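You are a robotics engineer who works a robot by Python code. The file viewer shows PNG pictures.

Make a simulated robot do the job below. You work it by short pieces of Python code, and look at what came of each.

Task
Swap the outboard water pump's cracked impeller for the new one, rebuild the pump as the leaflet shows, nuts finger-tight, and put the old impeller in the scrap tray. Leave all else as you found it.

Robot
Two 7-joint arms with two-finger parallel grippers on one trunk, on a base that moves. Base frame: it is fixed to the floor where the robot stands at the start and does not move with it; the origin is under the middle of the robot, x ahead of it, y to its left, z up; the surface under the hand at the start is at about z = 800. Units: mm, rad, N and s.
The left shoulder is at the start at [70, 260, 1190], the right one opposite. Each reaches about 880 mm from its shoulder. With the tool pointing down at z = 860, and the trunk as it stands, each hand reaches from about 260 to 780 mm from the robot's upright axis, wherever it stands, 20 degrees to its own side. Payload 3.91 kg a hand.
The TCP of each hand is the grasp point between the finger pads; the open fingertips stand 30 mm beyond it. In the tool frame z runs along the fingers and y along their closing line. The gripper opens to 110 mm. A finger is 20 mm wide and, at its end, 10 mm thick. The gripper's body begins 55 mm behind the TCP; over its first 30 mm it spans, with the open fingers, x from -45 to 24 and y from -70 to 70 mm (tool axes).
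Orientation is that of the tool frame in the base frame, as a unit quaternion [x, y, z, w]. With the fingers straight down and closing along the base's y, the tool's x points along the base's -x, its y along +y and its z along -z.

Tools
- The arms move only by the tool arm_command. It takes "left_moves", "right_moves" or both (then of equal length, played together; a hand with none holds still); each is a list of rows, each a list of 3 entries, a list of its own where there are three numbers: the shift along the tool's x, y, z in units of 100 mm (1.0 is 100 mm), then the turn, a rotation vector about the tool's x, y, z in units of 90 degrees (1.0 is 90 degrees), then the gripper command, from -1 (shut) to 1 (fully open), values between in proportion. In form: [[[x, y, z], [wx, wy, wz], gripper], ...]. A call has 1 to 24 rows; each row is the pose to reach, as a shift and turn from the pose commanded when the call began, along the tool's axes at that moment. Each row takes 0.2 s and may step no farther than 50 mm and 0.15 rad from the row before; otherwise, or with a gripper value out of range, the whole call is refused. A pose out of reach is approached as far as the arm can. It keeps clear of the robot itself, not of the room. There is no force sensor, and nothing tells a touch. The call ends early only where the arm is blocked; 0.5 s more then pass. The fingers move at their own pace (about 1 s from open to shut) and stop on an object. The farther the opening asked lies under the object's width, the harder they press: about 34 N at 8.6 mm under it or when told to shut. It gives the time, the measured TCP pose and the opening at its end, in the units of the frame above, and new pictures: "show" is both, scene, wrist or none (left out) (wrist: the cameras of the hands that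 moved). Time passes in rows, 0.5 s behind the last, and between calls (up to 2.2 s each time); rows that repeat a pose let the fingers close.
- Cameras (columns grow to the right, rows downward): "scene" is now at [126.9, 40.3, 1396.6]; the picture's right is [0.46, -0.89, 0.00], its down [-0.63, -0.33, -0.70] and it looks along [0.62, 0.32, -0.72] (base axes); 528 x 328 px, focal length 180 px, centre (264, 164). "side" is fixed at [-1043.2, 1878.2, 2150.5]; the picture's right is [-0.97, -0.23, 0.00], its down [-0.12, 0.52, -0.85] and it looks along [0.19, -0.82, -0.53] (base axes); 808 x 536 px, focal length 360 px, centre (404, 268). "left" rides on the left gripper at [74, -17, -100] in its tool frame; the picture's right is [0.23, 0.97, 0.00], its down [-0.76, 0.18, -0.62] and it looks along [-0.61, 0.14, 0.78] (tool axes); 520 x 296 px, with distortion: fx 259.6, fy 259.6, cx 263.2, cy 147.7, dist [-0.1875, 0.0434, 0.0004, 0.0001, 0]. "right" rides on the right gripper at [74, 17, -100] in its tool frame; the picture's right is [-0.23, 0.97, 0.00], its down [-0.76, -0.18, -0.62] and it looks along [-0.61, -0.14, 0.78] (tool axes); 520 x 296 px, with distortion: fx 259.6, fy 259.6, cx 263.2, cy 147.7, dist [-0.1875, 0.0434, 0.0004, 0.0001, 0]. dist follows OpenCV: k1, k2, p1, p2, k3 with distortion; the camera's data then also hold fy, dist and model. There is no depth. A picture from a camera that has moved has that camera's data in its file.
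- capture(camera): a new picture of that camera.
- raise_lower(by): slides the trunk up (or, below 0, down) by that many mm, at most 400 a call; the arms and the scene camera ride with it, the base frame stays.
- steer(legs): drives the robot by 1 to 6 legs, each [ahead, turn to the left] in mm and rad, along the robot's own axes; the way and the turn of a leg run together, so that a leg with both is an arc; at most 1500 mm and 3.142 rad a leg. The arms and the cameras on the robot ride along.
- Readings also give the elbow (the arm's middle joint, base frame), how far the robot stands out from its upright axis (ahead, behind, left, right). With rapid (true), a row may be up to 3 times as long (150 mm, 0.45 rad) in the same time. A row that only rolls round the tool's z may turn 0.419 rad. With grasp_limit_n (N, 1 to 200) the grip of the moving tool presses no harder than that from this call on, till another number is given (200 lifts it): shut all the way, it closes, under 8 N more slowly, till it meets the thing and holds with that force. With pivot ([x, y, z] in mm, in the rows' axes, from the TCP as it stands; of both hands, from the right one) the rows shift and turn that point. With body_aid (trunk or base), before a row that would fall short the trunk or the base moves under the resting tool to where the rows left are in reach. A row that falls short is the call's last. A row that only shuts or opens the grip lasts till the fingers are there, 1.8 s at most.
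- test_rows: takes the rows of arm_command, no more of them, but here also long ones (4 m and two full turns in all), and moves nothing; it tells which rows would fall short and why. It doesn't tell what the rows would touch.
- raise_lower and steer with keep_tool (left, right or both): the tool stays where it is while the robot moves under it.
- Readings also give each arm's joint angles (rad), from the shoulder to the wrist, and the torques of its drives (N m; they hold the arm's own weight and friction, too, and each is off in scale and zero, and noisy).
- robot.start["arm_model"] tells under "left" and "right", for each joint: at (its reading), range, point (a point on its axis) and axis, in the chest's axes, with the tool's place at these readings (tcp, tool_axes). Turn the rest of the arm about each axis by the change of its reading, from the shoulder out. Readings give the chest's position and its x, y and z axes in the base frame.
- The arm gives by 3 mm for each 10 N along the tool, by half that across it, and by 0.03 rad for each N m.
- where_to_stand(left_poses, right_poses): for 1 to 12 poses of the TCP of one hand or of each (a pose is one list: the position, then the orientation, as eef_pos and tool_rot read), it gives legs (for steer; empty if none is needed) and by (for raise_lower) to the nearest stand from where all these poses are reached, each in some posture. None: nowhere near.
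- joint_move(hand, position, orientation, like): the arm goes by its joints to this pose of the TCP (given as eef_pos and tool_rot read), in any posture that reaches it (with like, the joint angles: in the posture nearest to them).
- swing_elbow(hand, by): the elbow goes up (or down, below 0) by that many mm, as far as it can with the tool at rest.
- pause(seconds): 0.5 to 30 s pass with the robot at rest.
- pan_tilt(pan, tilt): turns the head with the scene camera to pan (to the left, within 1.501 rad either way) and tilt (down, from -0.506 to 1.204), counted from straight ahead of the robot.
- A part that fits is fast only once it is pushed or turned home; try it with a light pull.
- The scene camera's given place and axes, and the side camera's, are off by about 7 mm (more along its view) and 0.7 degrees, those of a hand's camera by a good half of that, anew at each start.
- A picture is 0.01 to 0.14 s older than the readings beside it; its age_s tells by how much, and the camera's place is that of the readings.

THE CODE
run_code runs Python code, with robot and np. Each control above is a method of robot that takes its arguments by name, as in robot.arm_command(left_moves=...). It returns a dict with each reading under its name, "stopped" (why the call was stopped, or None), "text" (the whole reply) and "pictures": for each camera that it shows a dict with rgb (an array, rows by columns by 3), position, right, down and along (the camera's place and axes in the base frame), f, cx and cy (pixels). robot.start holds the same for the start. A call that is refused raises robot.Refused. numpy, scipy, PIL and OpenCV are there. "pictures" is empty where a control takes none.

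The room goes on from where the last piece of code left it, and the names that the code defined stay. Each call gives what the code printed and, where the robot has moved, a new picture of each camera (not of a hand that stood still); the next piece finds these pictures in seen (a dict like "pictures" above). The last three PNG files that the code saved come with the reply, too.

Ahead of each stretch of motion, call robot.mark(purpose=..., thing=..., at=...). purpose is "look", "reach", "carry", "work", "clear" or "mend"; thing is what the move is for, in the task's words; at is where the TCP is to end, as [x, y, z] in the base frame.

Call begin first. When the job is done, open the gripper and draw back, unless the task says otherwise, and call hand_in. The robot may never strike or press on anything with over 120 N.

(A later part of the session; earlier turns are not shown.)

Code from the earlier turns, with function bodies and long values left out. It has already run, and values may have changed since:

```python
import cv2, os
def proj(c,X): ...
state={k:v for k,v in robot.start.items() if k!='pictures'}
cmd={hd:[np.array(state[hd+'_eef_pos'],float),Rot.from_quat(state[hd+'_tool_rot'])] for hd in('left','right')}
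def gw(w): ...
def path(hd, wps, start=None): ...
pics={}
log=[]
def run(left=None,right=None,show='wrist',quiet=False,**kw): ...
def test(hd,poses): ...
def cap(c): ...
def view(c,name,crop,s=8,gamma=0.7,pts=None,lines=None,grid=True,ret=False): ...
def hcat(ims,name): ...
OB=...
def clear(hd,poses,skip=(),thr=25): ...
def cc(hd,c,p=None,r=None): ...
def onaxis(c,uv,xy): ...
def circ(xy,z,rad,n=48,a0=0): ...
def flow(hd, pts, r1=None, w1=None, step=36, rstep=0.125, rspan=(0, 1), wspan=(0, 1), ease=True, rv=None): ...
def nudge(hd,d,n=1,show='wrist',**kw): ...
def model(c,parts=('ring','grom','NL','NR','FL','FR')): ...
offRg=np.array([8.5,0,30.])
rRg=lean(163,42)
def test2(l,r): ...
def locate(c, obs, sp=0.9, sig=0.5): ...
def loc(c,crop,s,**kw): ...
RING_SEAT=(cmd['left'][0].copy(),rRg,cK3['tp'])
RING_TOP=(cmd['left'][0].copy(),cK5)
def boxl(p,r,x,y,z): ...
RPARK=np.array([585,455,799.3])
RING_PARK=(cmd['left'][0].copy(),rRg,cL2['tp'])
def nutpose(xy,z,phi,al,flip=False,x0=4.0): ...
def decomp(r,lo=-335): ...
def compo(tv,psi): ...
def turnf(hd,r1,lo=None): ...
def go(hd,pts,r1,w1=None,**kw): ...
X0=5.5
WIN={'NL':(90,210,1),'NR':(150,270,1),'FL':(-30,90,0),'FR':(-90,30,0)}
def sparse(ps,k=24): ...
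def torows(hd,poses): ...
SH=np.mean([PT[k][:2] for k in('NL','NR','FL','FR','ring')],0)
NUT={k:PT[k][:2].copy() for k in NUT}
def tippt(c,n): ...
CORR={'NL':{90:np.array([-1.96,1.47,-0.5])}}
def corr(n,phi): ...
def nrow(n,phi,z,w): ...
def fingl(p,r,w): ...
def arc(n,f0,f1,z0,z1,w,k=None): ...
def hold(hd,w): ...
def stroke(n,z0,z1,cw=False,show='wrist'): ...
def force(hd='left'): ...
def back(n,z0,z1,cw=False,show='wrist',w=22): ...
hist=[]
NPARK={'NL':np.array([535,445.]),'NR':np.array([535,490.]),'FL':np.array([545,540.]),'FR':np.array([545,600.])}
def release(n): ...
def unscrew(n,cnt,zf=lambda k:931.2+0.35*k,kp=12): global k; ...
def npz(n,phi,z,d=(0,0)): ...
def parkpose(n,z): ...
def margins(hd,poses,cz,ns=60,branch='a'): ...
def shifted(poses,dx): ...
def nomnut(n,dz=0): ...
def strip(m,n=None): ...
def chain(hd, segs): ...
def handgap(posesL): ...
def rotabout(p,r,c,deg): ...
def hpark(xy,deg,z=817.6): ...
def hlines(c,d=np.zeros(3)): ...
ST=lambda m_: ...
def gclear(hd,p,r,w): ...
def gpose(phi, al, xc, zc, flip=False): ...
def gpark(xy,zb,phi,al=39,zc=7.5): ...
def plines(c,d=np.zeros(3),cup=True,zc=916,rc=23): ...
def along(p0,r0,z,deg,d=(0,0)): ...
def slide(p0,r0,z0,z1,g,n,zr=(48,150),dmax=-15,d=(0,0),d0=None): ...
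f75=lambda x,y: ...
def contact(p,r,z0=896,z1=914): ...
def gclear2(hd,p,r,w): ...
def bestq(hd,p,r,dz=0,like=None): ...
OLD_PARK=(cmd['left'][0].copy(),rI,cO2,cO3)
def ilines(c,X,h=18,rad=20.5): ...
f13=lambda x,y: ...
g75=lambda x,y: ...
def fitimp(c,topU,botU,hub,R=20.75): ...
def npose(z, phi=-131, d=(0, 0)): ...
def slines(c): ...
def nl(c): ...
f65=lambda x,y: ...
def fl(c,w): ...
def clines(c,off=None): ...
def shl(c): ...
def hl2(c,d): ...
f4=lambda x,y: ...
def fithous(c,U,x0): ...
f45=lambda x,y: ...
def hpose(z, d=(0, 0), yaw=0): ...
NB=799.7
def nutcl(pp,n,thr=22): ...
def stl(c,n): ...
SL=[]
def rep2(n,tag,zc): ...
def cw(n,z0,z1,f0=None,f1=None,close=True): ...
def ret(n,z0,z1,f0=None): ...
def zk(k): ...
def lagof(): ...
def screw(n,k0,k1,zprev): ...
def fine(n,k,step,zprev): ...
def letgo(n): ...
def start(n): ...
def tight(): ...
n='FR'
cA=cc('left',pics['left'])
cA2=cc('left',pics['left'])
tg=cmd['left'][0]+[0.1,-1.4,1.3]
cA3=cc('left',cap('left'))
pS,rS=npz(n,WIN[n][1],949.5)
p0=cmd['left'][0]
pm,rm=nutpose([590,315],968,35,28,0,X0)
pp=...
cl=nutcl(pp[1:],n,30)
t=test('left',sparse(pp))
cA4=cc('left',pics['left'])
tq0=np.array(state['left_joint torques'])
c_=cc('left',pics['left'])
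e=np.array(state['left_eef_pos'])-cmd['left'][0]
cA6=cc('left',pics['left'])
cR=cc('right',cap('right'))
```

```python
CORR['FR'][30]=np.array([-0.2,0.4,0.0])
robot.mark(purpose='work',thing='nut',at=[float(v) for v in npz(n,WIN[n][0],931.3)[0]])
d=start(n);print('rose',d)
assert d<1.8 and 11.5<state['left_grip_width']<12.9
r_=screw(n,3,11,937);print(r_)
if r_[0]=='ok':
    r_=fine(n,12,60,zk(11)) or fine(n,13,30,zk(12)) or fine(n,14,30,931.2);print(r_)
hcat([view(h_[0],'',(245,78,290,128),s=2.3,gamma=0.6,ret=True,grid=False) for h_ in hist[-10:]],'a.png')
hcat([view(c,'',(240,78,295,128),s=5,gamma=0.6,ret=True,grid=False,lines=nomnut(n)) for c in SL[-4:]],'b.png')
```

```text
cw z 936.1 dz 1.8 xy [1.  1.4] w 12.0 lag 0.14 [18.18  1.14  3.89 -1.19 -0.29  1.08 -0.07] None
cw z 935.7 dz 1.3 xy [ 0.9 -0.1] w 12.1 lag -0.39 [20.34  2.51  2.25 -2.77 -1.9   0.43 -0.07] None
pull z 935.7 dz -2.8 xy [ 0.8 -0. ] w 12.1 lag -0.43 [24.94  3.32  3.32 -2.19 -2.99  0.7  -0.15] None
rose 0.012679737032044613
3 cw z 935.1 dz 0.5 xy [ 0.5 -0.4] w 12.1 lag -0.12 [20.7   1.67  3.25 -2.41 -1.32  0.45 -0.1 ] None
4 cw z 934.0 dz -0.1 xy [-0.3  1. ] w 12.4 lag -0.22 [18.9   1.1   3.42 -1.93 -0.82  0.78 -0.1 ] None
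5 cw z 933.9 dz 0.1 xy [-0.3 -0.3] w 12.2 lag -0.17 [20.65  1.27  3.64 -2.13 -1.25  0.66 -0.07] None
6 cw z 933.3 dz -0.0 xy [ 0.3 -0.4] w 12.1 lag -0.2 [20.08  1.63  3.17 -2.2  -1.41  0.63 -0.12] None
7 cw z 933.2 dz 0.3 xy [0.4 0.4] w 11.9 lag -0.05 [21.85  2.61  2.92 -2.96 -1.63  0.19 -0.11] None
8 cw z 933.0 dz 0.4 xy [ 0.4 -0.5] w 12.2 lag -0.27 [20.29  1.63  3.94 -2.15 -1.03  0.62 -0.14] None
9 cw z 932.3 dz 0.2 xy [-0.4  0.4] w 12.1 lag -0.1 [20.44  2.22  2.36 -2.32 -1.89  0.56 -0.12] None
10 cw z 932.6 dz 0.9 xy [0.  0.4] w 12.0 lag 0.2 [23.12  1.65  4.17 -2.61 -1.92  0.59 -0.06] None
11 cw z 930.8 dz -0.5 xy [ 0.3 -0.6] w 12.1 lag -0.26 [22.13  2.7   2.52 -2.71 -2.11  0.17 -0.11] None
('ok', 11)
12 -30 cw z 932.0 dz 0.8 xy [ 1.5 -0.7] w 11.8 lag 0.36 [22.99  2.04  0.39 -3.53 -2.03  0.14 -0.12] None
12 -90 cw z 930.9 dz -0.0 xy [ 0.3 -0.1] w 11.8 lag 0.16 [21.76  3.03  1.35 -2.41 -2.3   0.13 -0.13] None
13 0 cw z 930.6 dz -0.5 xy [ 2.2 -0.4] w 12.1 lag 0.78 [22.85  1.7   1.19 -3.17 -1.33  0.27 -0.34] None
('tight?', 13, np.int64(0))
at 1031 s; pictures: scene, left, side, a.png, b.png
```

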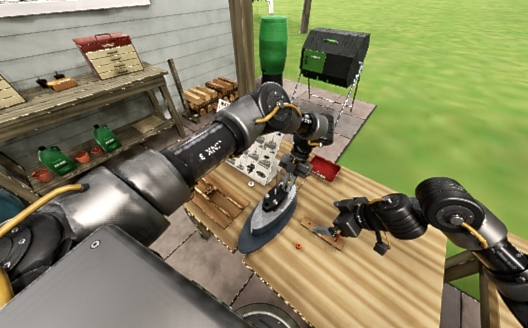

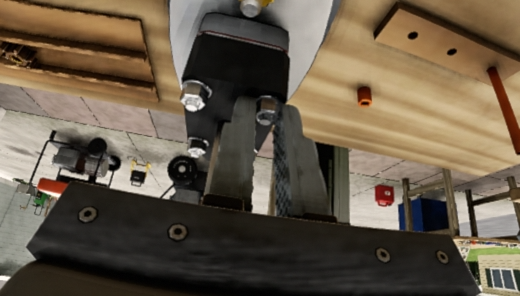

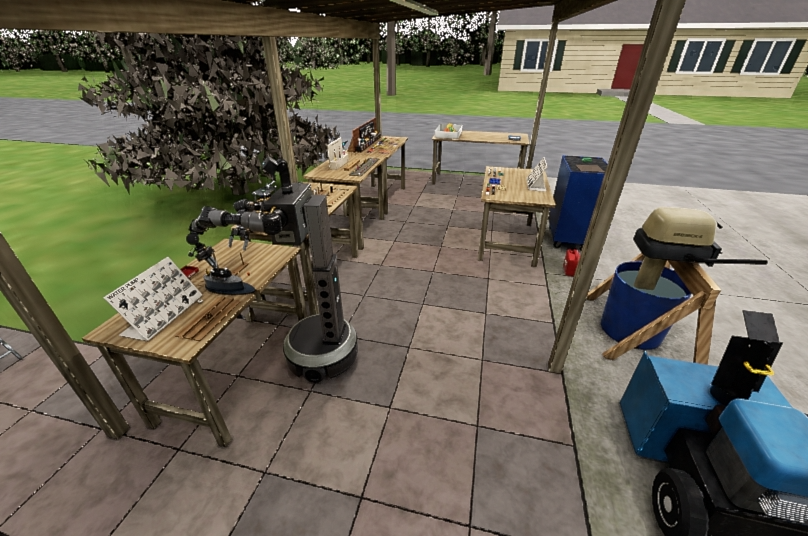

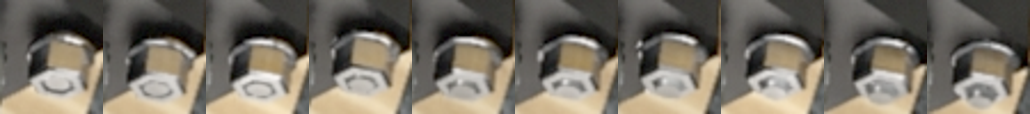

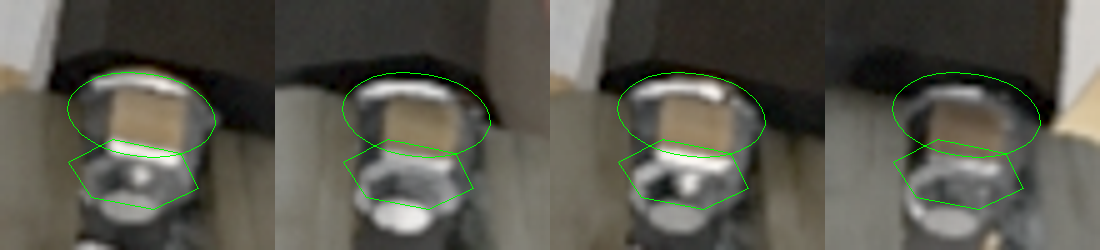

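```python
cw(n,931.0,931.0,0,-5,close=False)
assert state['left_grip_width']>12.55
letgo('FR')
print(RING_PARK[0],RING_PARK[2],RING_SEAT[0],RING_SEAT[2],RING_TOP[0],RING_TOP[1]['tp'],offRg,RPARK)
aRg=rRg.apply([0,0,1]);p0=cmd['left'][0]
preR=RING_PARK[0]+[0,0,24]
pm,rm=nutpose([600,330],975,50,28,0,X0)
pp=chain('left',[([p0+[8,0,32],pm],rm,dict(rspan=(0.2,1))),([[575,425,1000],preR+[-4,0,50],preR],rRg,dict(w=38,rspan=(0.1,0.85)))])
cl=clear('left',pp);t=test('left',sparse(pp));print(len(pp),t,cl)
assert 'every row' in t and min(v[0] for v in cl.values())>5
robot.mark(purpose='reach',thing='white ring',at=[float(v) for v in RING_PARK[0]])
run(left=pp)
cG1=cc('left',pics['left']);print(cG1['tp']-RING_PARK[2])
def rlines(c,X): return [proj(c,l) for l in(circ(X,X[2],13.3),circ(X,X[2]+8,13.3),circ(X,X[2]+12,6.5))]
RX=RING_PARK[2]-RING_SEAT[2]+np.r_[SH[:2],926.1];print(RX)
view(cG1,'a.png',(225,30,325,130),s=9,gamma=0.9,lines=rlines(cG1,RX))
cR=cc('right',cap('right'));cNuts=cR;view(cR,'b.png',(245,95,345,155),s=10,gamma=0.7,lines=model(cR,('NL','NR','FL','FR'))[1:])
```

```text
cw z 929.8 dz -1.2 xy [0.8 0.3] w 12.6 lag 0.87 [23.38  0.62  1.   -3.54 -1.14  0.33 -0.39] None
[573.04 458.46 828.81] [572.   456.28 829.88] [533.92 282.5  956.21] [533.17 282.67 956.21] [ 533.92  282.5  1102.21] [ 532.27  283.35 1103.43] [ 8.5  0.  30. ] [585.  455.  799.3]
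26 every row is in reach {('fing', 'shaft'): (21.3, 0), ('fing', 'hous'): (20.5, 0), ('fing', 'sFL'): (15.9, 0), ('fing', 'sFR'): (11.0, 0), ('fing', 'nFL'): (14.5, 0), ('fing', 'nFR'): (11.2, 0), ('fing', 'table'): (24.8, 25), ('fing', 'ringP'): (13.7, 25)}
left t 1039.3 pos [575.3 457.1 852.7] err [ 2.26 -1.36 -0.11] rerr(deg) [ 0.02  0.18 -0.  ] w 37.8 q [ 1.    1.02 -1.65  1.64 -0.24 -0.28  1.4 ] tau [14.25  7.07  7.89  1.62  1.74  0.36 -0.05] stopped None
[ 2.82  0.95 23.13]
[584.81 452.62 799.78]
at 1039 s; pictures: scene, left, side, a.png, b.png
```

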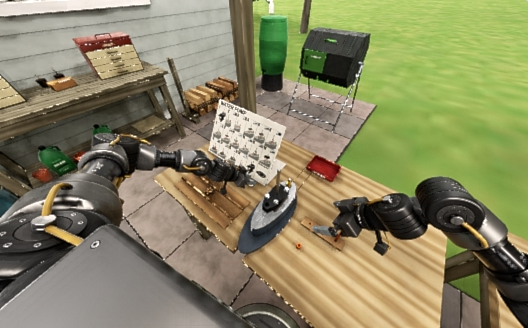

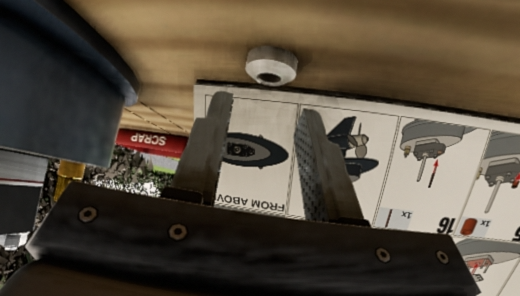

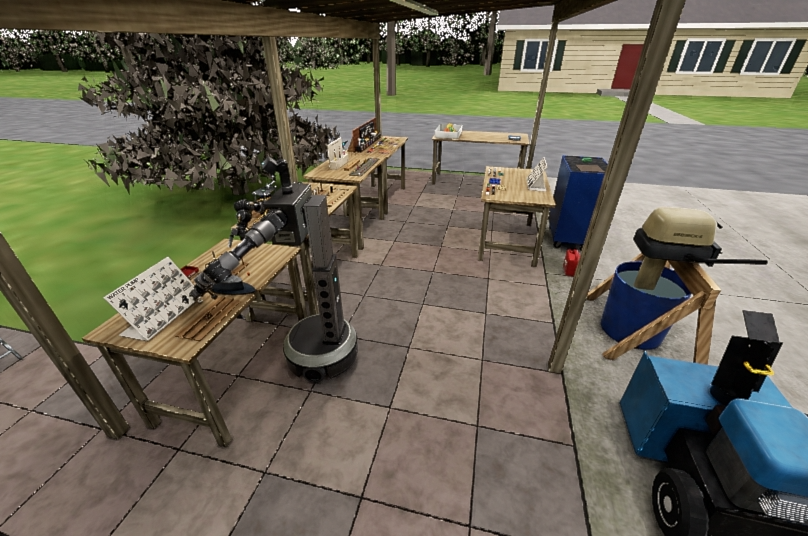

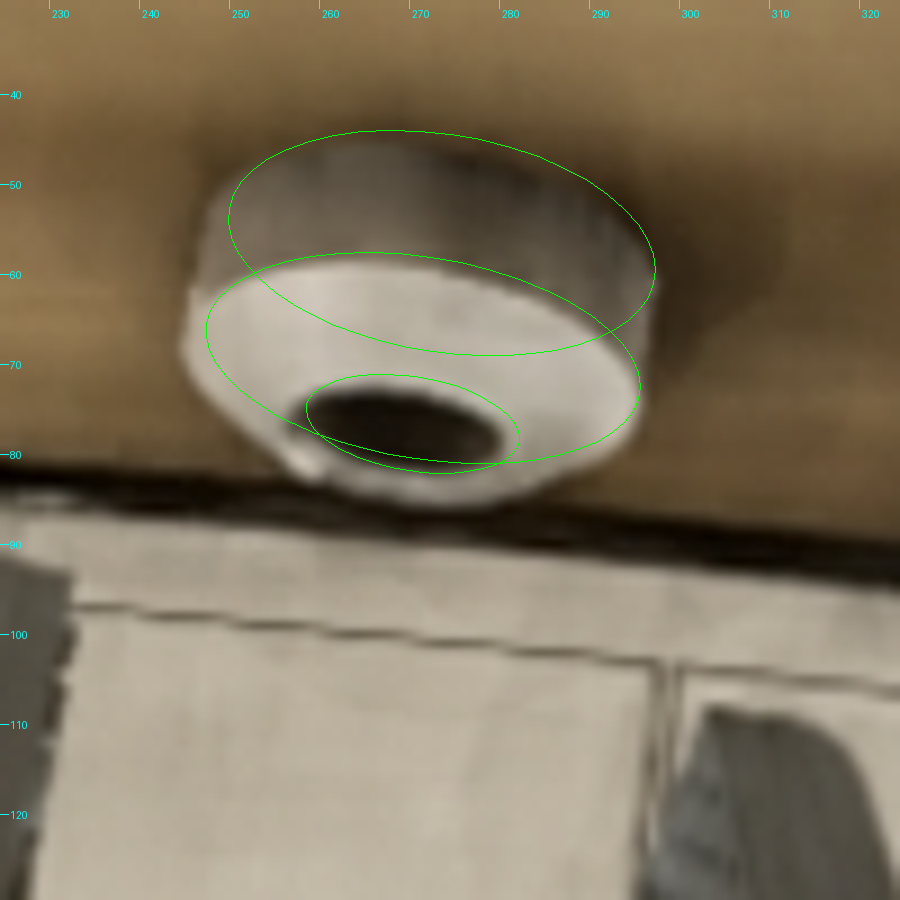

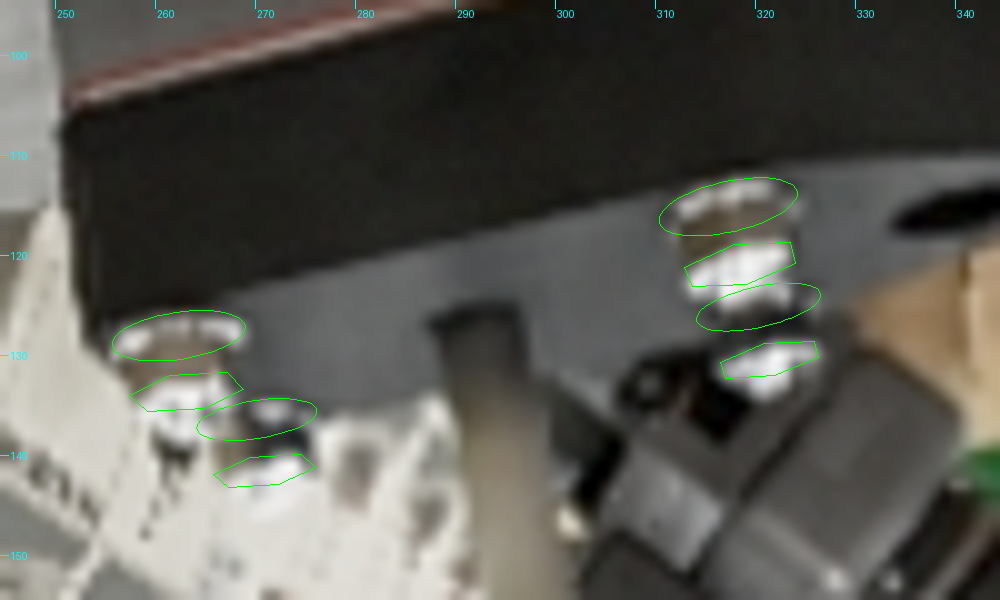

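```python
e=RING_PARK[2]+[-0.5,-0.6,0.3]-cG1['tp'];print(e)
tg=cmd['left'][0]+e*[0.8,0.9,1]
run(left=path('left',[dict(p=tg+[0,0,9],n=1),dict(p=tg,n=2,w=35)]))
cG2=cc('left',pics['left']);print(cG2['tp']-RING_PARK[2])
offR=RING_TOP[1]['tr'].inv().apply(np.r_[SH[:2],926.1]-RING_SEAT[2])
def rl(c): return rlines(c,c['tp']+c['tr'].apply(offR))
hcat([view(c,'',(230,70,305,145),s=7.2,gamma=0.9,ret=True,lines=rl(c)) for c in(RING_TOP[1],cG2)],'a.png')
```

```text
[ -3.32  -1.55 -22.83]
left t 1040.5 pos [572.  456.4 828.8] err [ 1.61 -0.67 -1.18] rerr(deg) [ 0.03 -0.08 -0.11] w 34.8 q [ 0.95  0.99 -1.66  1.59 -0.19 -0.27  1.36] tau [12.84  7.29  6.52  1.5   1.22  0.44 -0.1 ] stopped None
[-0.84 -0.09 -1.17]
at 1041 s; pictures: scene, left, side, a.png
```

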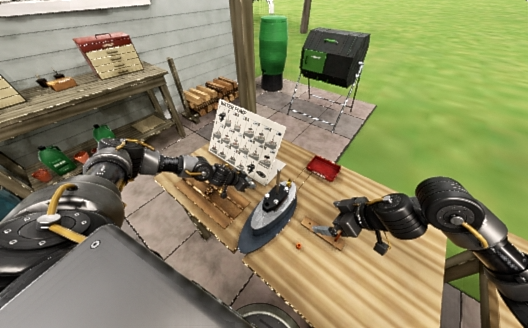

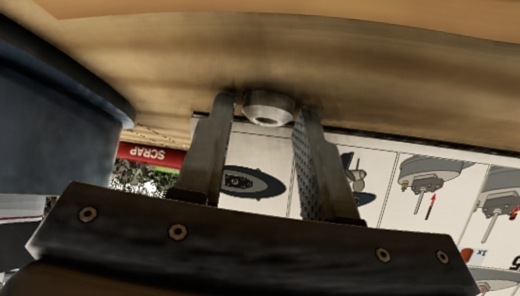

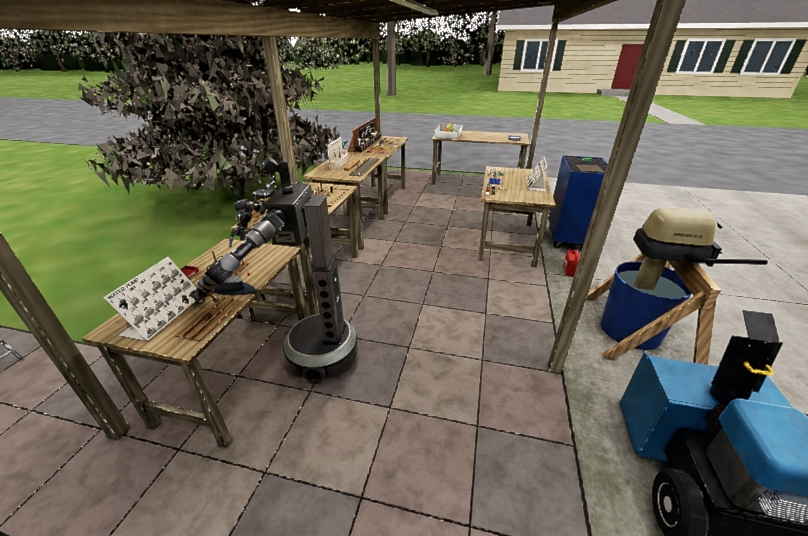

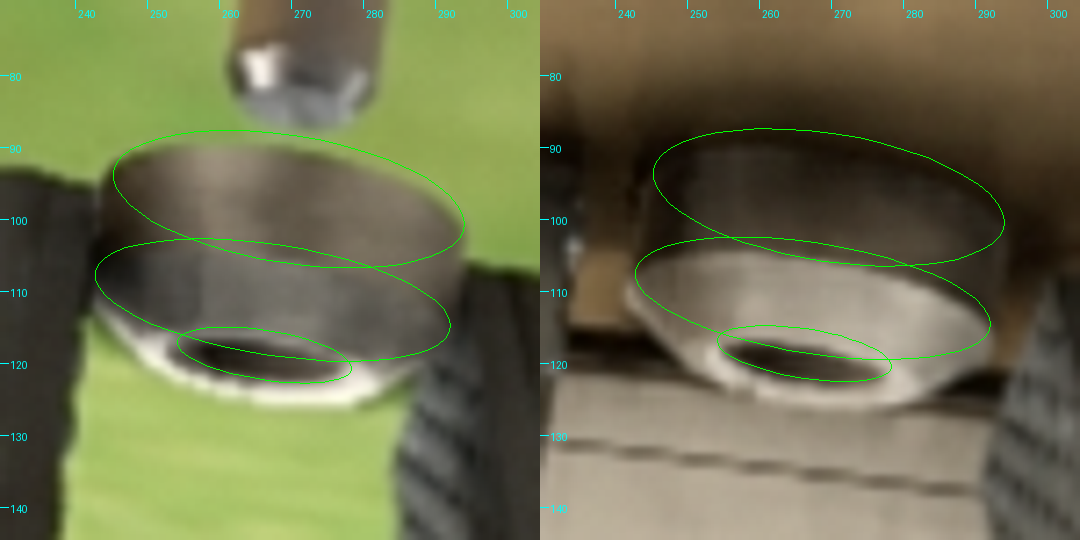

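```python
tg=cmd['left'][0]+[0,0,0.4]
run(left=[(tg,rRg,-1.0)],grasp_limit_n=200)
cG3=cc('left',cap('left'))
assert 25.5<state['left_grip_width']<27.5
OB.pop('ringP',None)
pTopR=RING_SEAT[0]+[-0.3,0.3,145];p0=cmd['left'][0]
pp=flow('left',[p0+[-10,0,70],[545,410,1050],pTopR+[-2,50,8],pTopR])
cl=clear('left',[(p,r,gw(26)) for p,r,g in pp[1:]]);t=test('left',sparse(pp));print(len(pp),t,cl)
assert 'every row' in t and min([v[0] for v in cl.values()]+[99])>5
robot.mark(purpose='carry',thing='white ring',at=[float(v) for v in RING_SEAT[0]])
run(left=pp)
cG4=cc('left',pics['left']);print(cG4['tp']-RING_TOP[1]['tp'],cG4['tp']+cG4['tr'].apply(offR))
hcat([view(c,'',(230,55,305,135),s=7.2,gamma=0.9,ret=True,lines=rl(c)+shl(c)) for c in(RING_TOP[1],cG4)],'a.png')
```

```text
left t 1041.1 pos [571.8 456.2 828.8] err [ 1.41 -0.87 -1.58] rerr(deg) [-0.01 -0.07 -0.  ] w 26.4 q [ 0.95  0.99 -1.66  1.59 -0.19 -0.27  1.36] tau [14.75  7.15  7.35  1.01  1.39  0.39 -0.04] stopped None
12 every row is in reach {('fing', 'shaft'): (11.6, 10)}
left t 1044.0 pos [ 533.2  284.5 1101.1] err [-0.42  1.7  -0.11] rerr(deg) [ 0.    0.03 -0.01] w 26.4 q [ 1.64  0.8  -1.57  2.39 -1.21 -0.58  2.59] tau [16.09 -1.23  7.59 -0.9   0.91 -0.17 -0.12] stopped None
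[ 0.67  0.1  -1.37] [ 545.75  279.77 1071.95]
at 1044 s; pictures: scene, left, side, a.png
```

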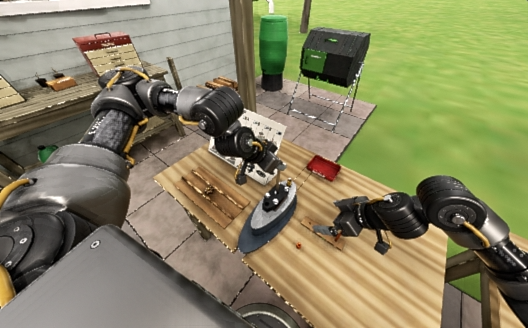

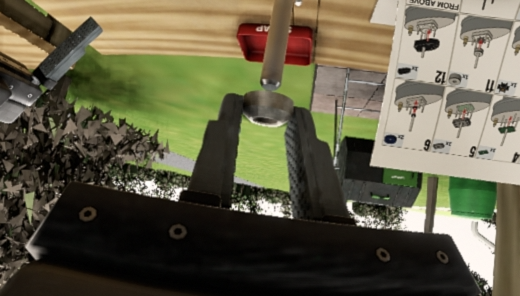

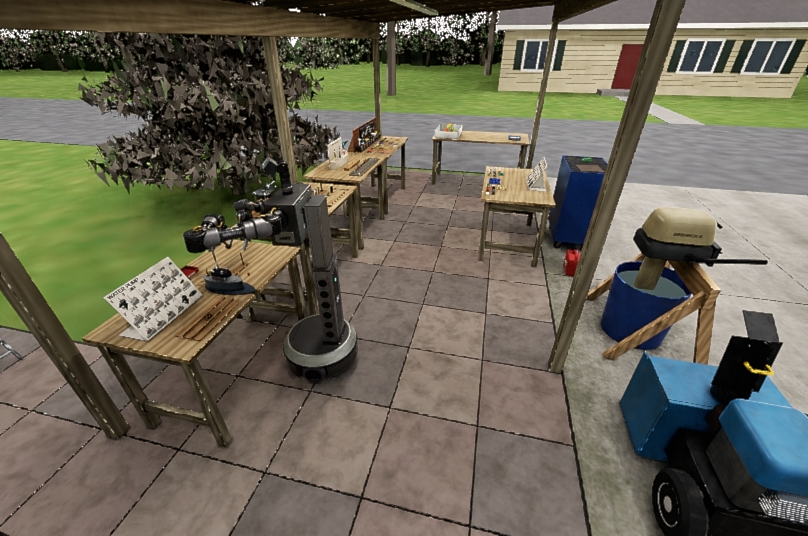

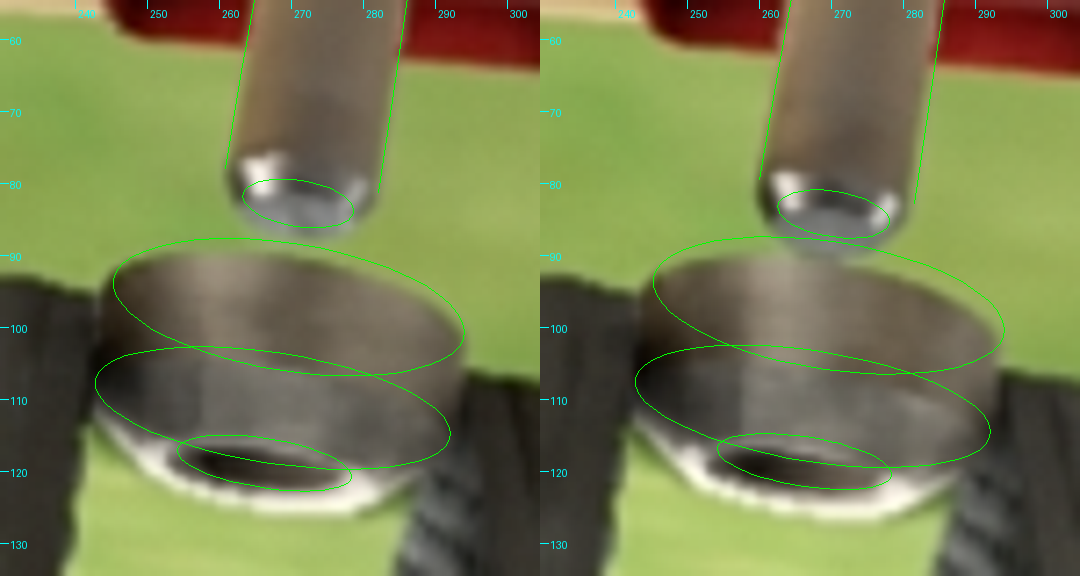

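```python
bR=RING_SEAT[0]+[-0.3,-0.2,0];tq0=np.array(state['left_joint torques'])
run(left=[(bR+[0,0,z],rRg,-1.0) for z in(141,138.5,136,133,130)])
c_=cc('left',pics['left']);zz=(c_['tp']+c_['tr'].apply(offR));print(zz,np.array(state['left_joint torques'])-tq0)
view(c_,'b.png',(230,55,305,135),s=8,gamma=0.9,lines=rl(c_)+shl(c_))
assert zz[2]<926.1+130+2.2
bR=RING_SEAT[0]+[-0.3,0.0,0]
run(left=flow('left',[bR+[0,0,8]],step=26))
cG5=cc('left',pics['left']);print(cG5['tp']+cG5['tr'].apply(offR))
view(cG5,'a.png',(190,40,350,170),s=6,gamma=0.6,lines=rl(cG5))
```

```text
left t 1045.4 pos [ 533.1  282.9 1085.9] err [-0.52  0.6  -0.31] rerr(deg) [ 0.    0.03 -0.01] w 26.4 q [ 1.59  0.81 -1.58  2.38 -1.18 -0.62  2.55] tau [15.62 -0.41  7.5  -0.83  1.1  -0.29 -0.09] stopped None
[ 545.88  278.53 1055.94] [-0.47  0.82 -0.09  0.07  0.19 -0.12  0.03]
left t 1047.0 pos [533.7 282.7 965.1] err [0.08 0.2  0.89] rerr(deg) [ 0.09 -0.09  0.04] w 26.5 q [ 1.2   0.85 -1.58  2.21 -0.78 -0.85  2.02] tau [16.04  1.31  7.74  2.54  1.66  0.2  -0.04] stopped None
[545.88 279.24 935.32]
at 1047 s; pictures: scene, left, side, b.png, a.png
```

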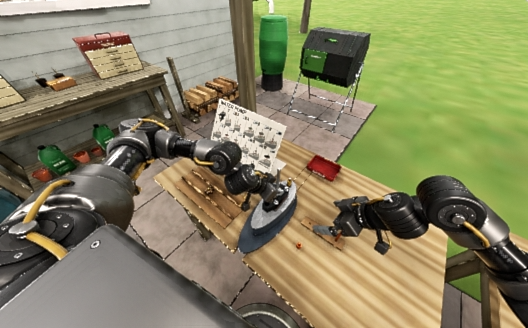

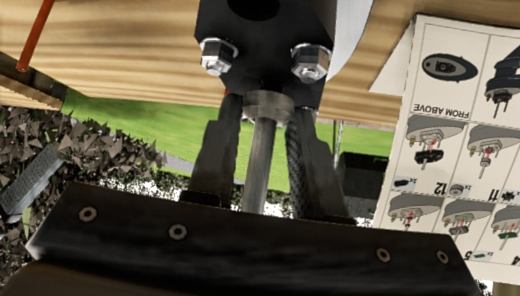

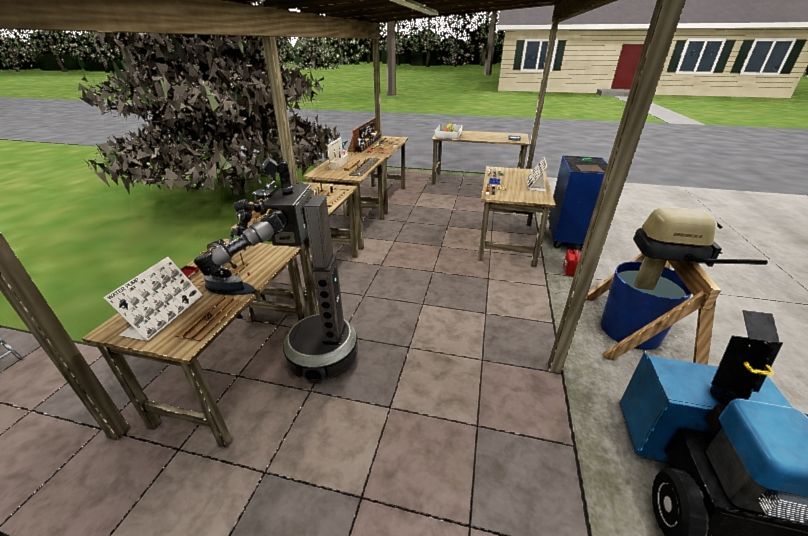

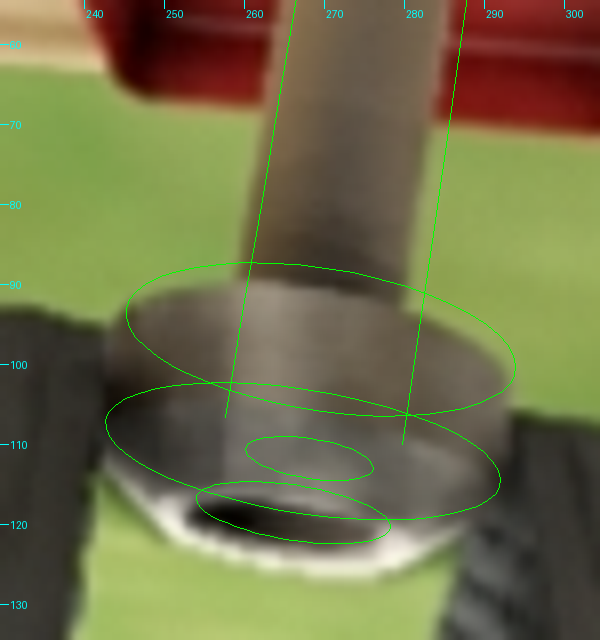

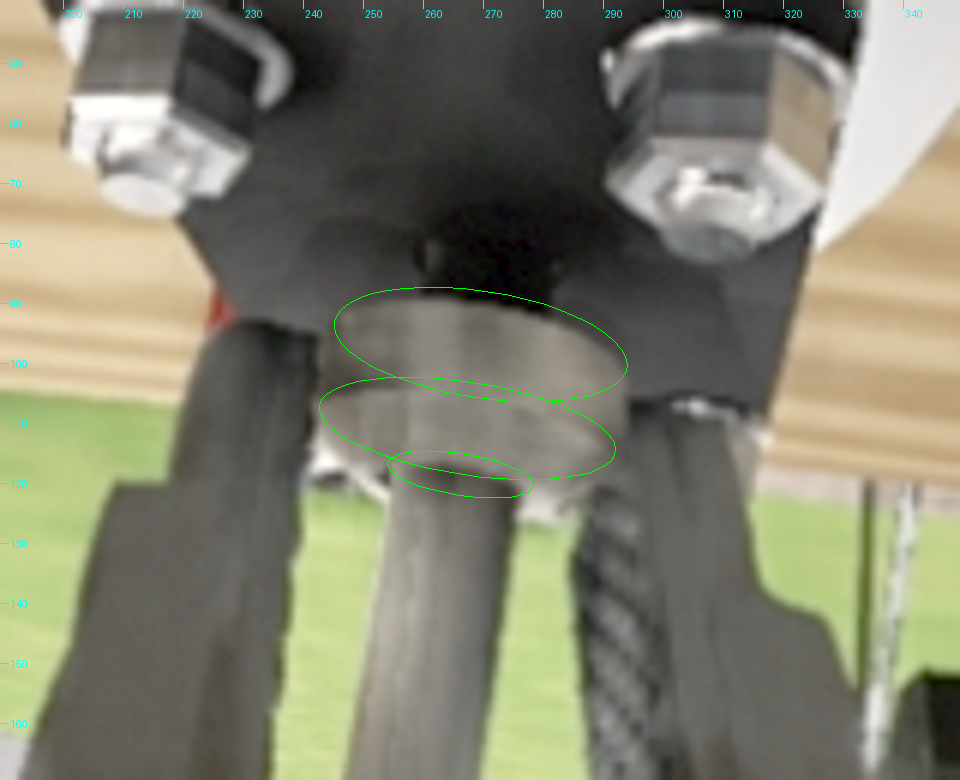

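```python
robot.mark(purpose='work',thing='white ring',at=[float(v) for v in RING_SEAT[0]])
run(left=[(bR+[0,0,z],rRg,-1.0) for z in(3,0,-2,-4)])
cG6=cc('left',pics['left']);print(cG6['tp']+cG6['tr'].apply(offR))
view(cG6,'a.png',(190,40,350,170),s=6,gamma=0.6,lines=rl(cG6))
cR=cc('right',cap('right'));view(cR,'b.png',(255,100,335,155),s=12,gamma=0.7,lines=model(cR,('ring',))[1:])
for l in log:
    if l['t']<120 and 'left_grip_width' in l:
        if 25<l['left_grip_width']<28: print('ring',l['t'],l['left_eef_pos'],l['left_joint torques'])
        if l['right_grip_width']<31: print('right',l['t'],l['right_grip_width'],l['right_eef_pos'],l['right_joint torques'],l['right_joint angles'],l['chest position'],l['robot x, y, heading'])
```

```text
left t 1048.0 pos [534.3 283.3 956.5] err [0.68 0.8  4.29] rerr(deg) [-0.   -0.44  0.15] w 26.5 q [ 1.15  0.86 -1.58  2.19 -0.71 -0.86  1.94] tau [11.18  2.08  5.22  1.73  0.57  0.77 -0.06] stopped None
[546.57 279.16 925.63]
right 23.2 8.1 [481.3, 273.3, 1015.5] [19.66, 2.84, 8.52, -2.03, 0.71, -0.52, 0.11] [1.826, -0.215, -1.637, 1.593, -1.086, -0.038, 2.257] [75.1, 7.7, 1189.2] [77.7, 4.0, 0.176]
right 25.0 8.5 [481.1, 276.1, 1054.1] [19.32, 4.14, 7.8, -1.89, 0.76, -0.66, 0.28] [1.888, -0.216, -1.58, 1.566, -1.129, 0.03, 2.258] [75.1, 7.6, 1189.2] [77.7, 4.0, 0.176]
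right 27.7 8.5 [573.0, 11.8, 917.7] [21.87, -0.28, 9.19, 0.16, 0.83, -0.34, 0.27] [1.59, 0.51, -1.74, 2.018, -0.983, -0.192, 1.848] [74.9, 6.2, 1196.1] [77.7, 4.0, 0.176]
right 28.6 8.5 [573.2, 14.6, 911.2] [20.5, -0.28, 7.91, 0.61, 0.96, -0.5, 0.16] [1.573, 0.503, -1.745, 2.0, -0.974, -0.204, 1.833] [75.1, 6.3, 1196.0] [77.7, 4.0, 0.176]
right 29.3 8.5 [572.8, 14.4, 911.0] [14.42, -1.05, 4.41, 0.61, -0.07, -0.15, 0.18] [1.569, 0.504, -1.744, 2.0, -0.97, -0.208, 1.827] [73.6, 6.5, 1194.7] [77.7, 4.0, 0.176]
right 31.0 8.5 [573.0, 12.8, 905.1] [20.33, -0.77, 8.74, 0.32, 0.96, -0.55, 0.22] [1.56, 0.508, -1.744, 2.002, -0.972, -0.213, 1.824] [74.9, 6.1, 1194.4] [77.7, 4.0, 0.176]
right 31.9 8.5 [575.5, 13.4, 900.3] [20.23, -0.21, 8.37, -0.02, 1.04, -0.47, 0.15] [1.546, 0.506, -1.747, 1.99, -0.965, -0.22, 1.808] [74.5, 6.0, 1194.4] [77.7, 4.0, 0.176]
right 35.6 27.4 [478.1, 276.2, 974.5] [18.07, 3.02, 7.15, -1.93, 0.32, -0.57, 0.15] [1.798, -0.38, -1.717, 1.433, -1.223, -0.042, 2.677] [74.7, 6.3, 1194.8] [77.7, 4.0, 0.176]
right 36.6 27.5 [479.6, 273.9, 959.0] [17.88, 1.77, 7.22, -1.12, 0.29, -0.5, 0.34] [1.765, -0.379, -1.74, 1.435, -1.208, -0.073, 2.674] [74.8, 6.2, 1194.8] [77.7, 4.0, 0.176]
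right 37.1 16.0 [479.1, 273.9, 959.1] [18.83, 2.16, 7.48, -1.85, 0.49, -0.59, 0.18] [1.765, -0.38, -1.74, 1.431, -1.211, -0.068, 2.672] [74.7, 6.2, 1194.8] [77.7, 4.0, 0.176]
right 38.7 16.0 [479.6, 274.9, 987.5] [18.35, 3.13, 7.57, -1.98, 0.37, -0.57, 0.27] [1.829, -0.374, -1.705, 1.442, -1.23, -0.014, 2.684] [74.6, 6.3, 1194.0] [77.7, 4.0, 0.176]
right 41.0 16.0 [468.3, 114.3, 846.7] [19.04, -0.71, 7.09, 0.37, 0.29, -0.63, 0.16] [1.543, -0.038, -1.906, 1.967, -1.164, -0.45, 2.796] [76.3, 6.9, 1196.5] [77.7, 4.0, 0.176]
right 41.6 16.0 [467.7, 113.6, 841.8] [19.35, -0.82, 7.29, 0.11, 0.37, -0.64, 0.24] [1.536, -0.038, -1.909, 1.96, -1.159, -0.456, 2.787] [76.3, 6.9, 1196.5] [77.7, 4.0, 0.176]
right 42.6 29.9 [467.8, 113.7, 841.6] [20.07, -1.33, 7.25, 0.81, 0.24, -0.51, 0.21] [1.534, -0.038, -1.909, 1.958, -1.159, -0.456, 2.787] [76.3, 6.8, 1196.5] [77.7, 4.0, 0.176]
ring 46.6 [533.9, 282.3, 955.7] [14.26, -1.67, 6.74, -0.12, 1.09, 0.32, -0.07]
ring 48.5 [533.8, 283.8, 1001.1] [16.54, -2.2, 7.72, -1.48, 0.99, -0.18, -0.11]
ring 50.5 [532.0, 284.1, 1103.3] [14.79, -3.44, 7.49, -2.64, 0.75, -0.24, -0.1]
ring 53.4 [571.0, 457.1, 832.8] [15.18, 3.97, 8.49, 1.12, 1.58, 0.23, 0.0]
ring 54.2 [572.6, 457.2, 829.8] [14.23, 3.06, 8.21, 0.48, 1.7, 0.32, -0.1]
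at 1048 s; pictures: scene, left, side, a.png, b.png
```

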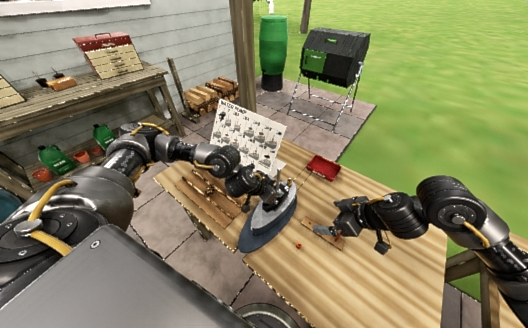

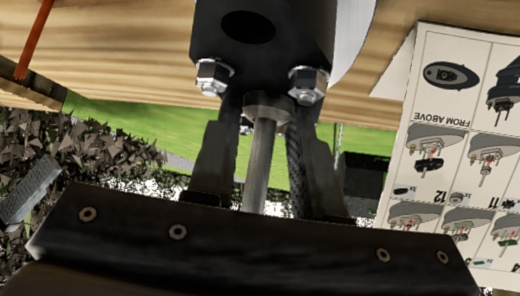

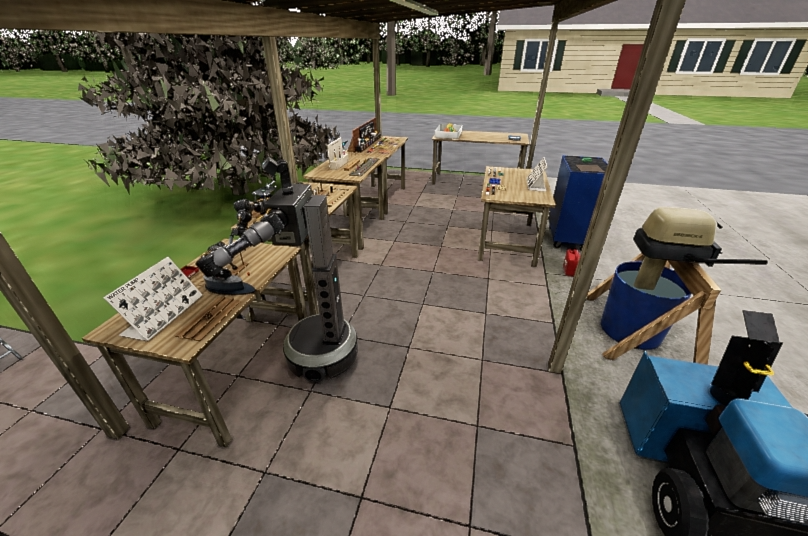

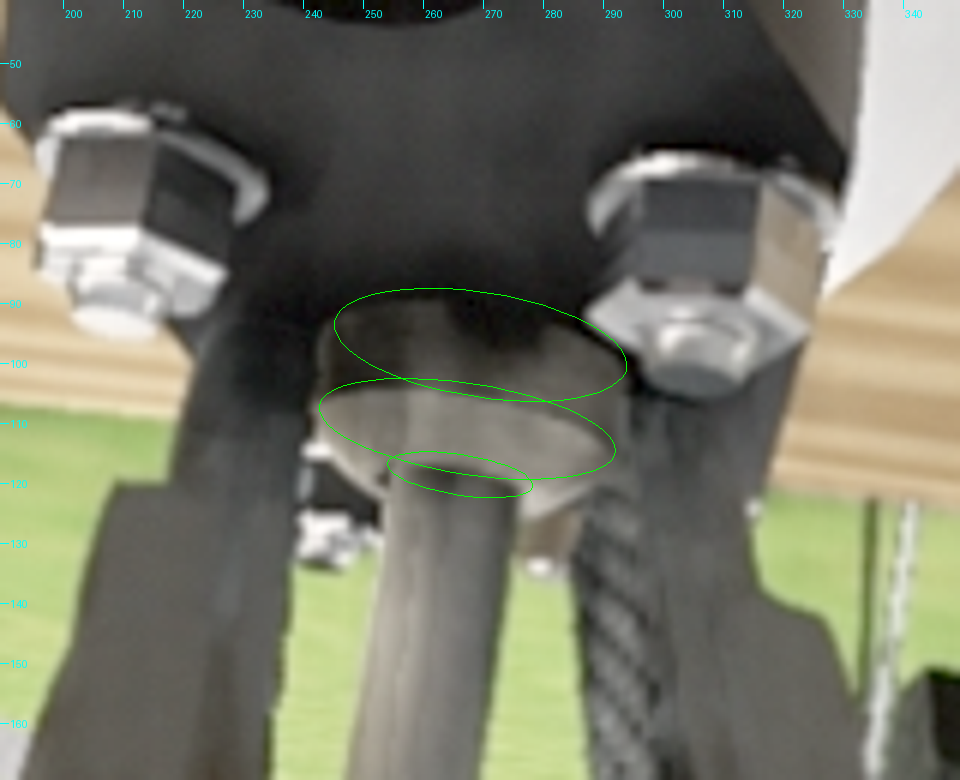

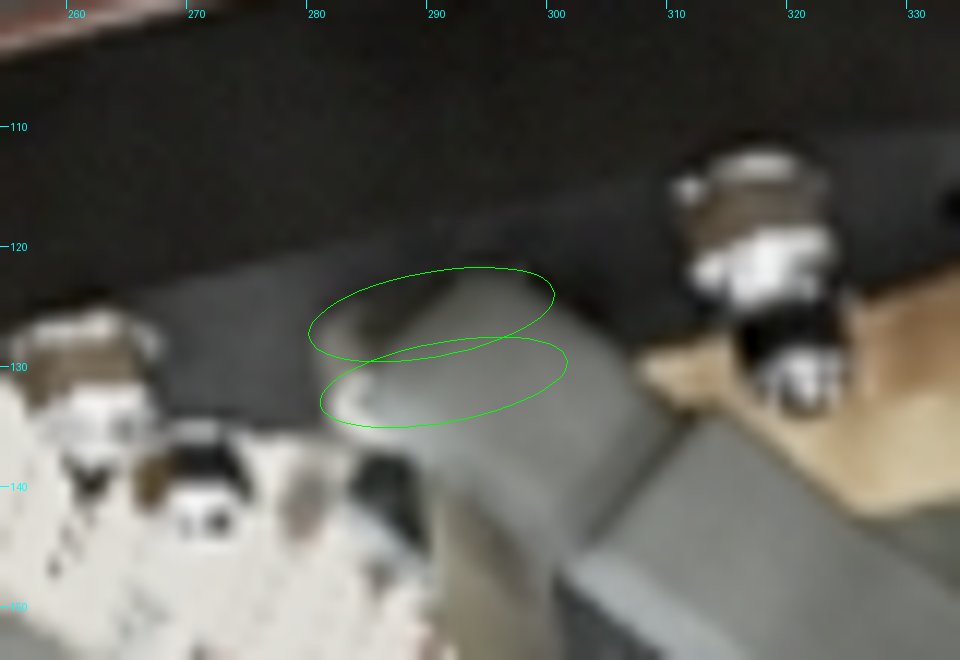

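```python
run(left=[(bR+[0,0,z],rRg,-1.0) for z in(-1,1.6,1.6)])
cG7=cc('left',pics['left']);print(cG7['tp']+cG7['tr'].apply(offR))
hcat([view(c,'',(190,45,340,140),s=3.6,gamma=0.6,ret=True) for c in(cG6,cG7)],'a.png')
g_=lambda c:cv2.cvtColor(np.asarray(c['rgb']),cv2.COLOR_RGB2GRAY).astype(np.float32)
import cv2
def shift(c0,c1,box,m=8):
    a=cv2.resize(g_(c0)[box[1]:box[3],box[0]:box[2]],None,fx=4,fy=4,interpolation=cv2.INTER_CUBIC);b=cv2.resize(g_(c1)[box[1]-m:box[3]+m,box[0]-m:box[2]+m],None,fx=4,fy=4,interpolation=cv2.INTER_CUBIC)
    r=cv2.matchTemplate(b,a,cv2.TM_CCOEFF_NORMED);_,v,_,l=cv2.minMaxLoc(r);return np.array(l)/4-m,round(v,2)
print('nuts moved in the picture by',shift(cG6,cG7,(288,62,330,106)),shift(cG6,cG7,(194,55,236,98)),'ring',shift(cG6,cG7,(245,95,285,125)))
```

```text
left t 1048.7 pos [533.9 283.6 957. ] err [ 0.28  1.1  -0.81] rerr(deg) [ 0.02  0.18 -0.  ] w 26.5 q [ 1.16  0.85 -1.58  2.19 -0.73 -0.85  1.97] tau [15.99  1.63  8.59  1.96  1.97  0.13 -0.1 ] stopped None
[546.19 279.11 926.36]
nuts moved in the picture by (array([-0.75, -2.  ]), 0.97) (array([-1., -2.]), 0.98) ring (array([0., 0.]), 0.99)
at 1049 s; pictures: scene, side, a.png
```

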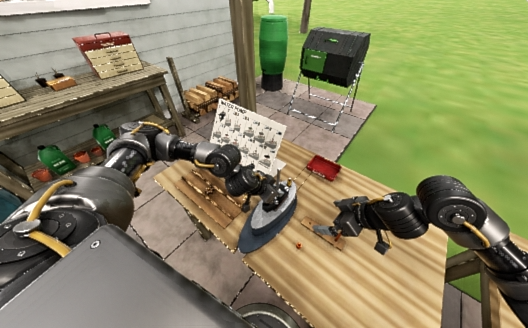

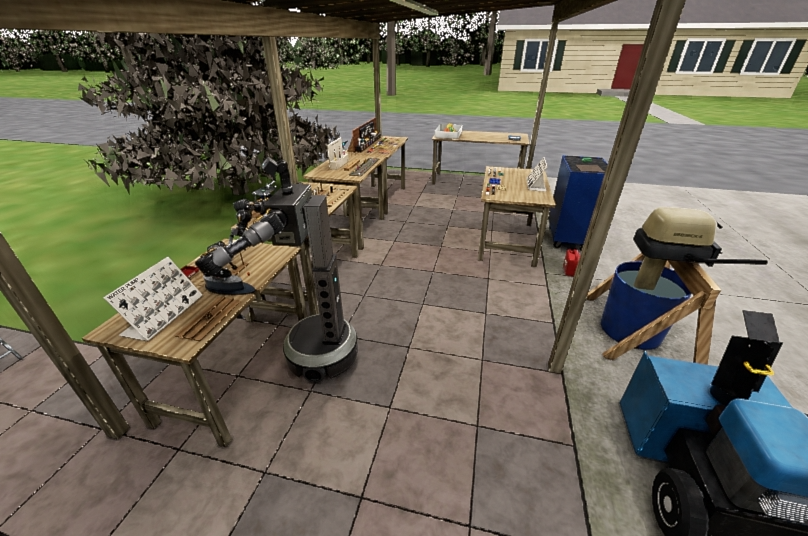

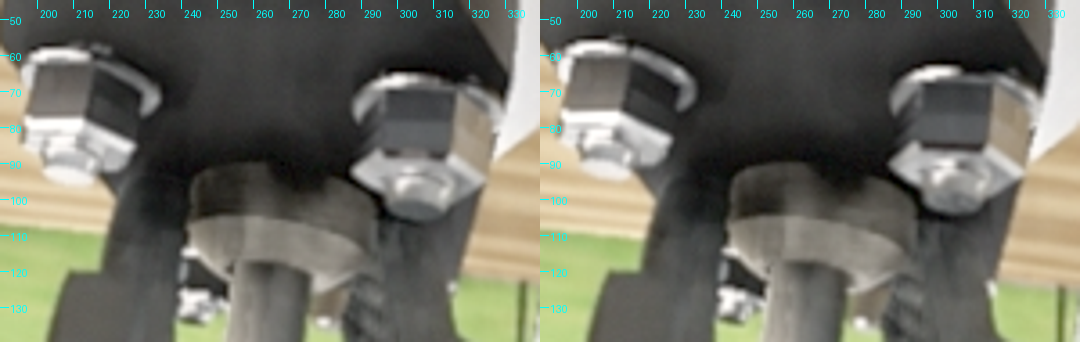

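```python
run(left=[(bR+[0,0,3.6],rRg,-1.0)])
cG8=cc('left',pics['left']);print(cG8['tp']+cG8['tr'].apply(offR))
print('nuts moved in the picture by',shift(cG7,cG8,(288,60,330,104),12),shift(cG7,cG8,(194,53,236,96),12),'ring',shift(cG7,cG8,(245,95,285,125)))
hcat([view(c,'',(190,45,340,140),s=3.6,gamma=0.5,ret=True) for c in(cG7,cG8)],'a.png')
```

```text
left t 1049.2 pos [533.8 284.1 959.2] err [ 0.18  1.6  -0.61] rerr(deg) [ 0.02  0.18 -0.  ] w 26.5 q [ 1.17  0.85 -1.58  2.2  -0.75 -0.85  1.98] tau [16.68  1.19  8.79  2.03  1.84 -0.04 -0.05] stopped None
[546.09 279.47 929.66]
nuts moved in the picture by (array([ 0.75, -8.  ]), 0.96) (array([ 1.5, -7.5]), 0.97) ring (array([ 0.25, -0.5 ]), 0.75)
at 1049 s; pictures: scene, left, side, a.png
```

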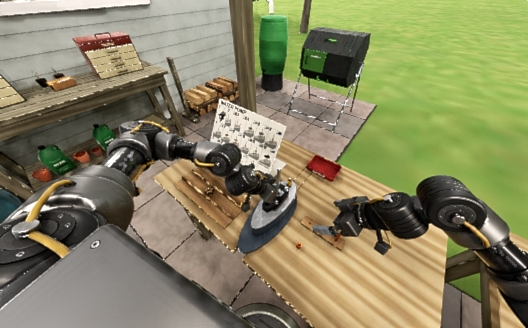

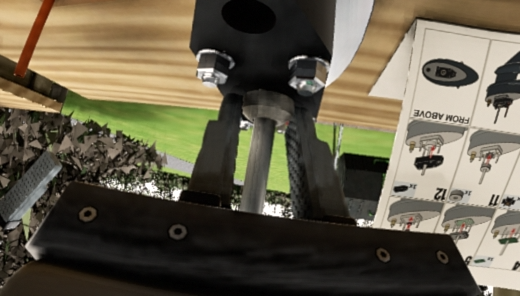

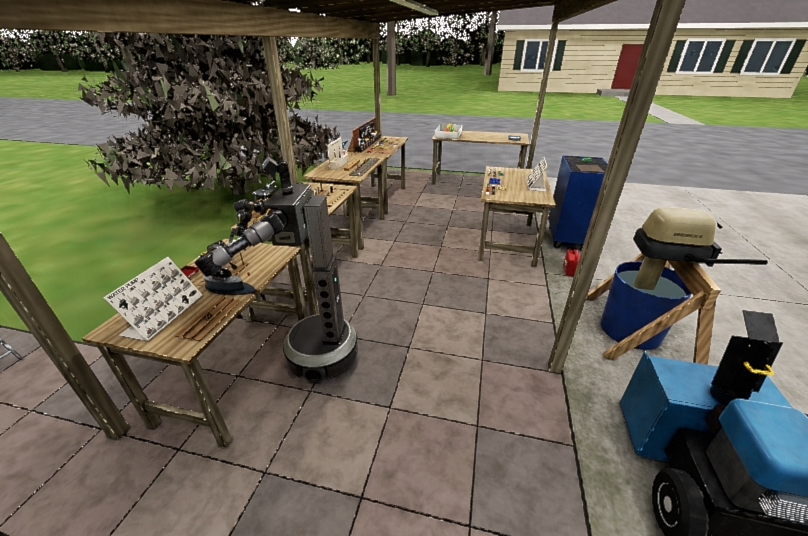

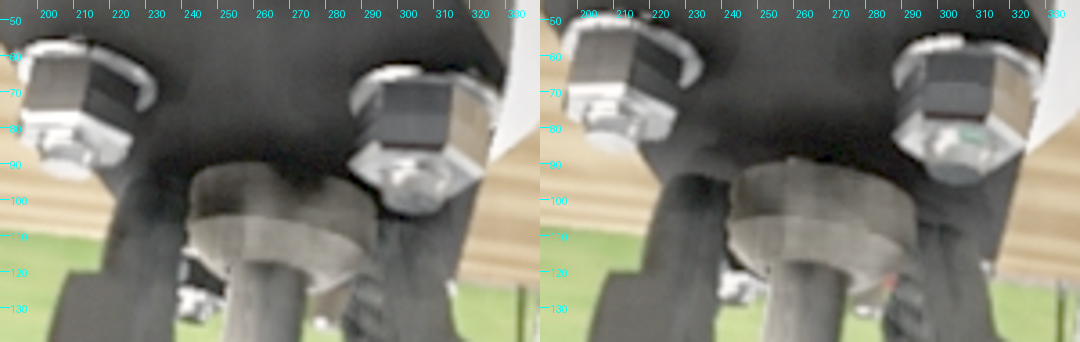

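```python
run(left=[(bR+[0,-0.3,z],rRg,-1.0) for z in(0,-3,-6.5)])
cG9=cc('left',pics['left']);print(cG9['tp']+cG9['tr'].apply(offR))
print('vs first press: nuts',shift(cG6,cG9,(288,62,330,106)),'ring',shift(cG6,cG9,(245,95,285,125)))
robot.mark(purpose='clear',thing='white ring',at=[float(v) for v in OLD_PARK[0]+[-20,0,50]])
run(left=[(bR+[0,-0.3,-0.3],rRg,-1.0),(bR+[0,-0.3,-0.3],rRg,gw(33))])
cG10=cc('left',cap('left'))
hcat([view(c,'',(190,45,340,140),s=3.6,gamma=0.5,ret=True) for c in(cG9,cG10)],'a.png')
```

```text
left t 1050.2 pos [532.8 282.8 956.1] err [-0.82  0.6   6.39] rerr(deg) [-0.16 -0.52  0.22] w 26.5 q [ 1.15  0.85 -1.57  2.19 -0.7  -0.86  1.93] tau [ 9.39  0.44  3.59  1.64  0.35  1.34 -0.03] stopped None
[545.68 279.01 926.26]
vs first press: nuts (array([-0.75,  0.  ]), 0.97) ring (array([0., 0.]), 0.99)
left t 1050.9 pos [532.6 281.2 955.9] err [-1.02 -1.   -0.01] rerr(deg) [0.09 0.17 0.15] w 33.6 q [ 1.16  0.84 -1.57  2.2  -0.75 -0.86  1.98] tau [14.79  2.59  7.82  1.79  1.45  0.1  -0.09] stopped None
at 1051 s; pictures: scene, left, side, a.png
```

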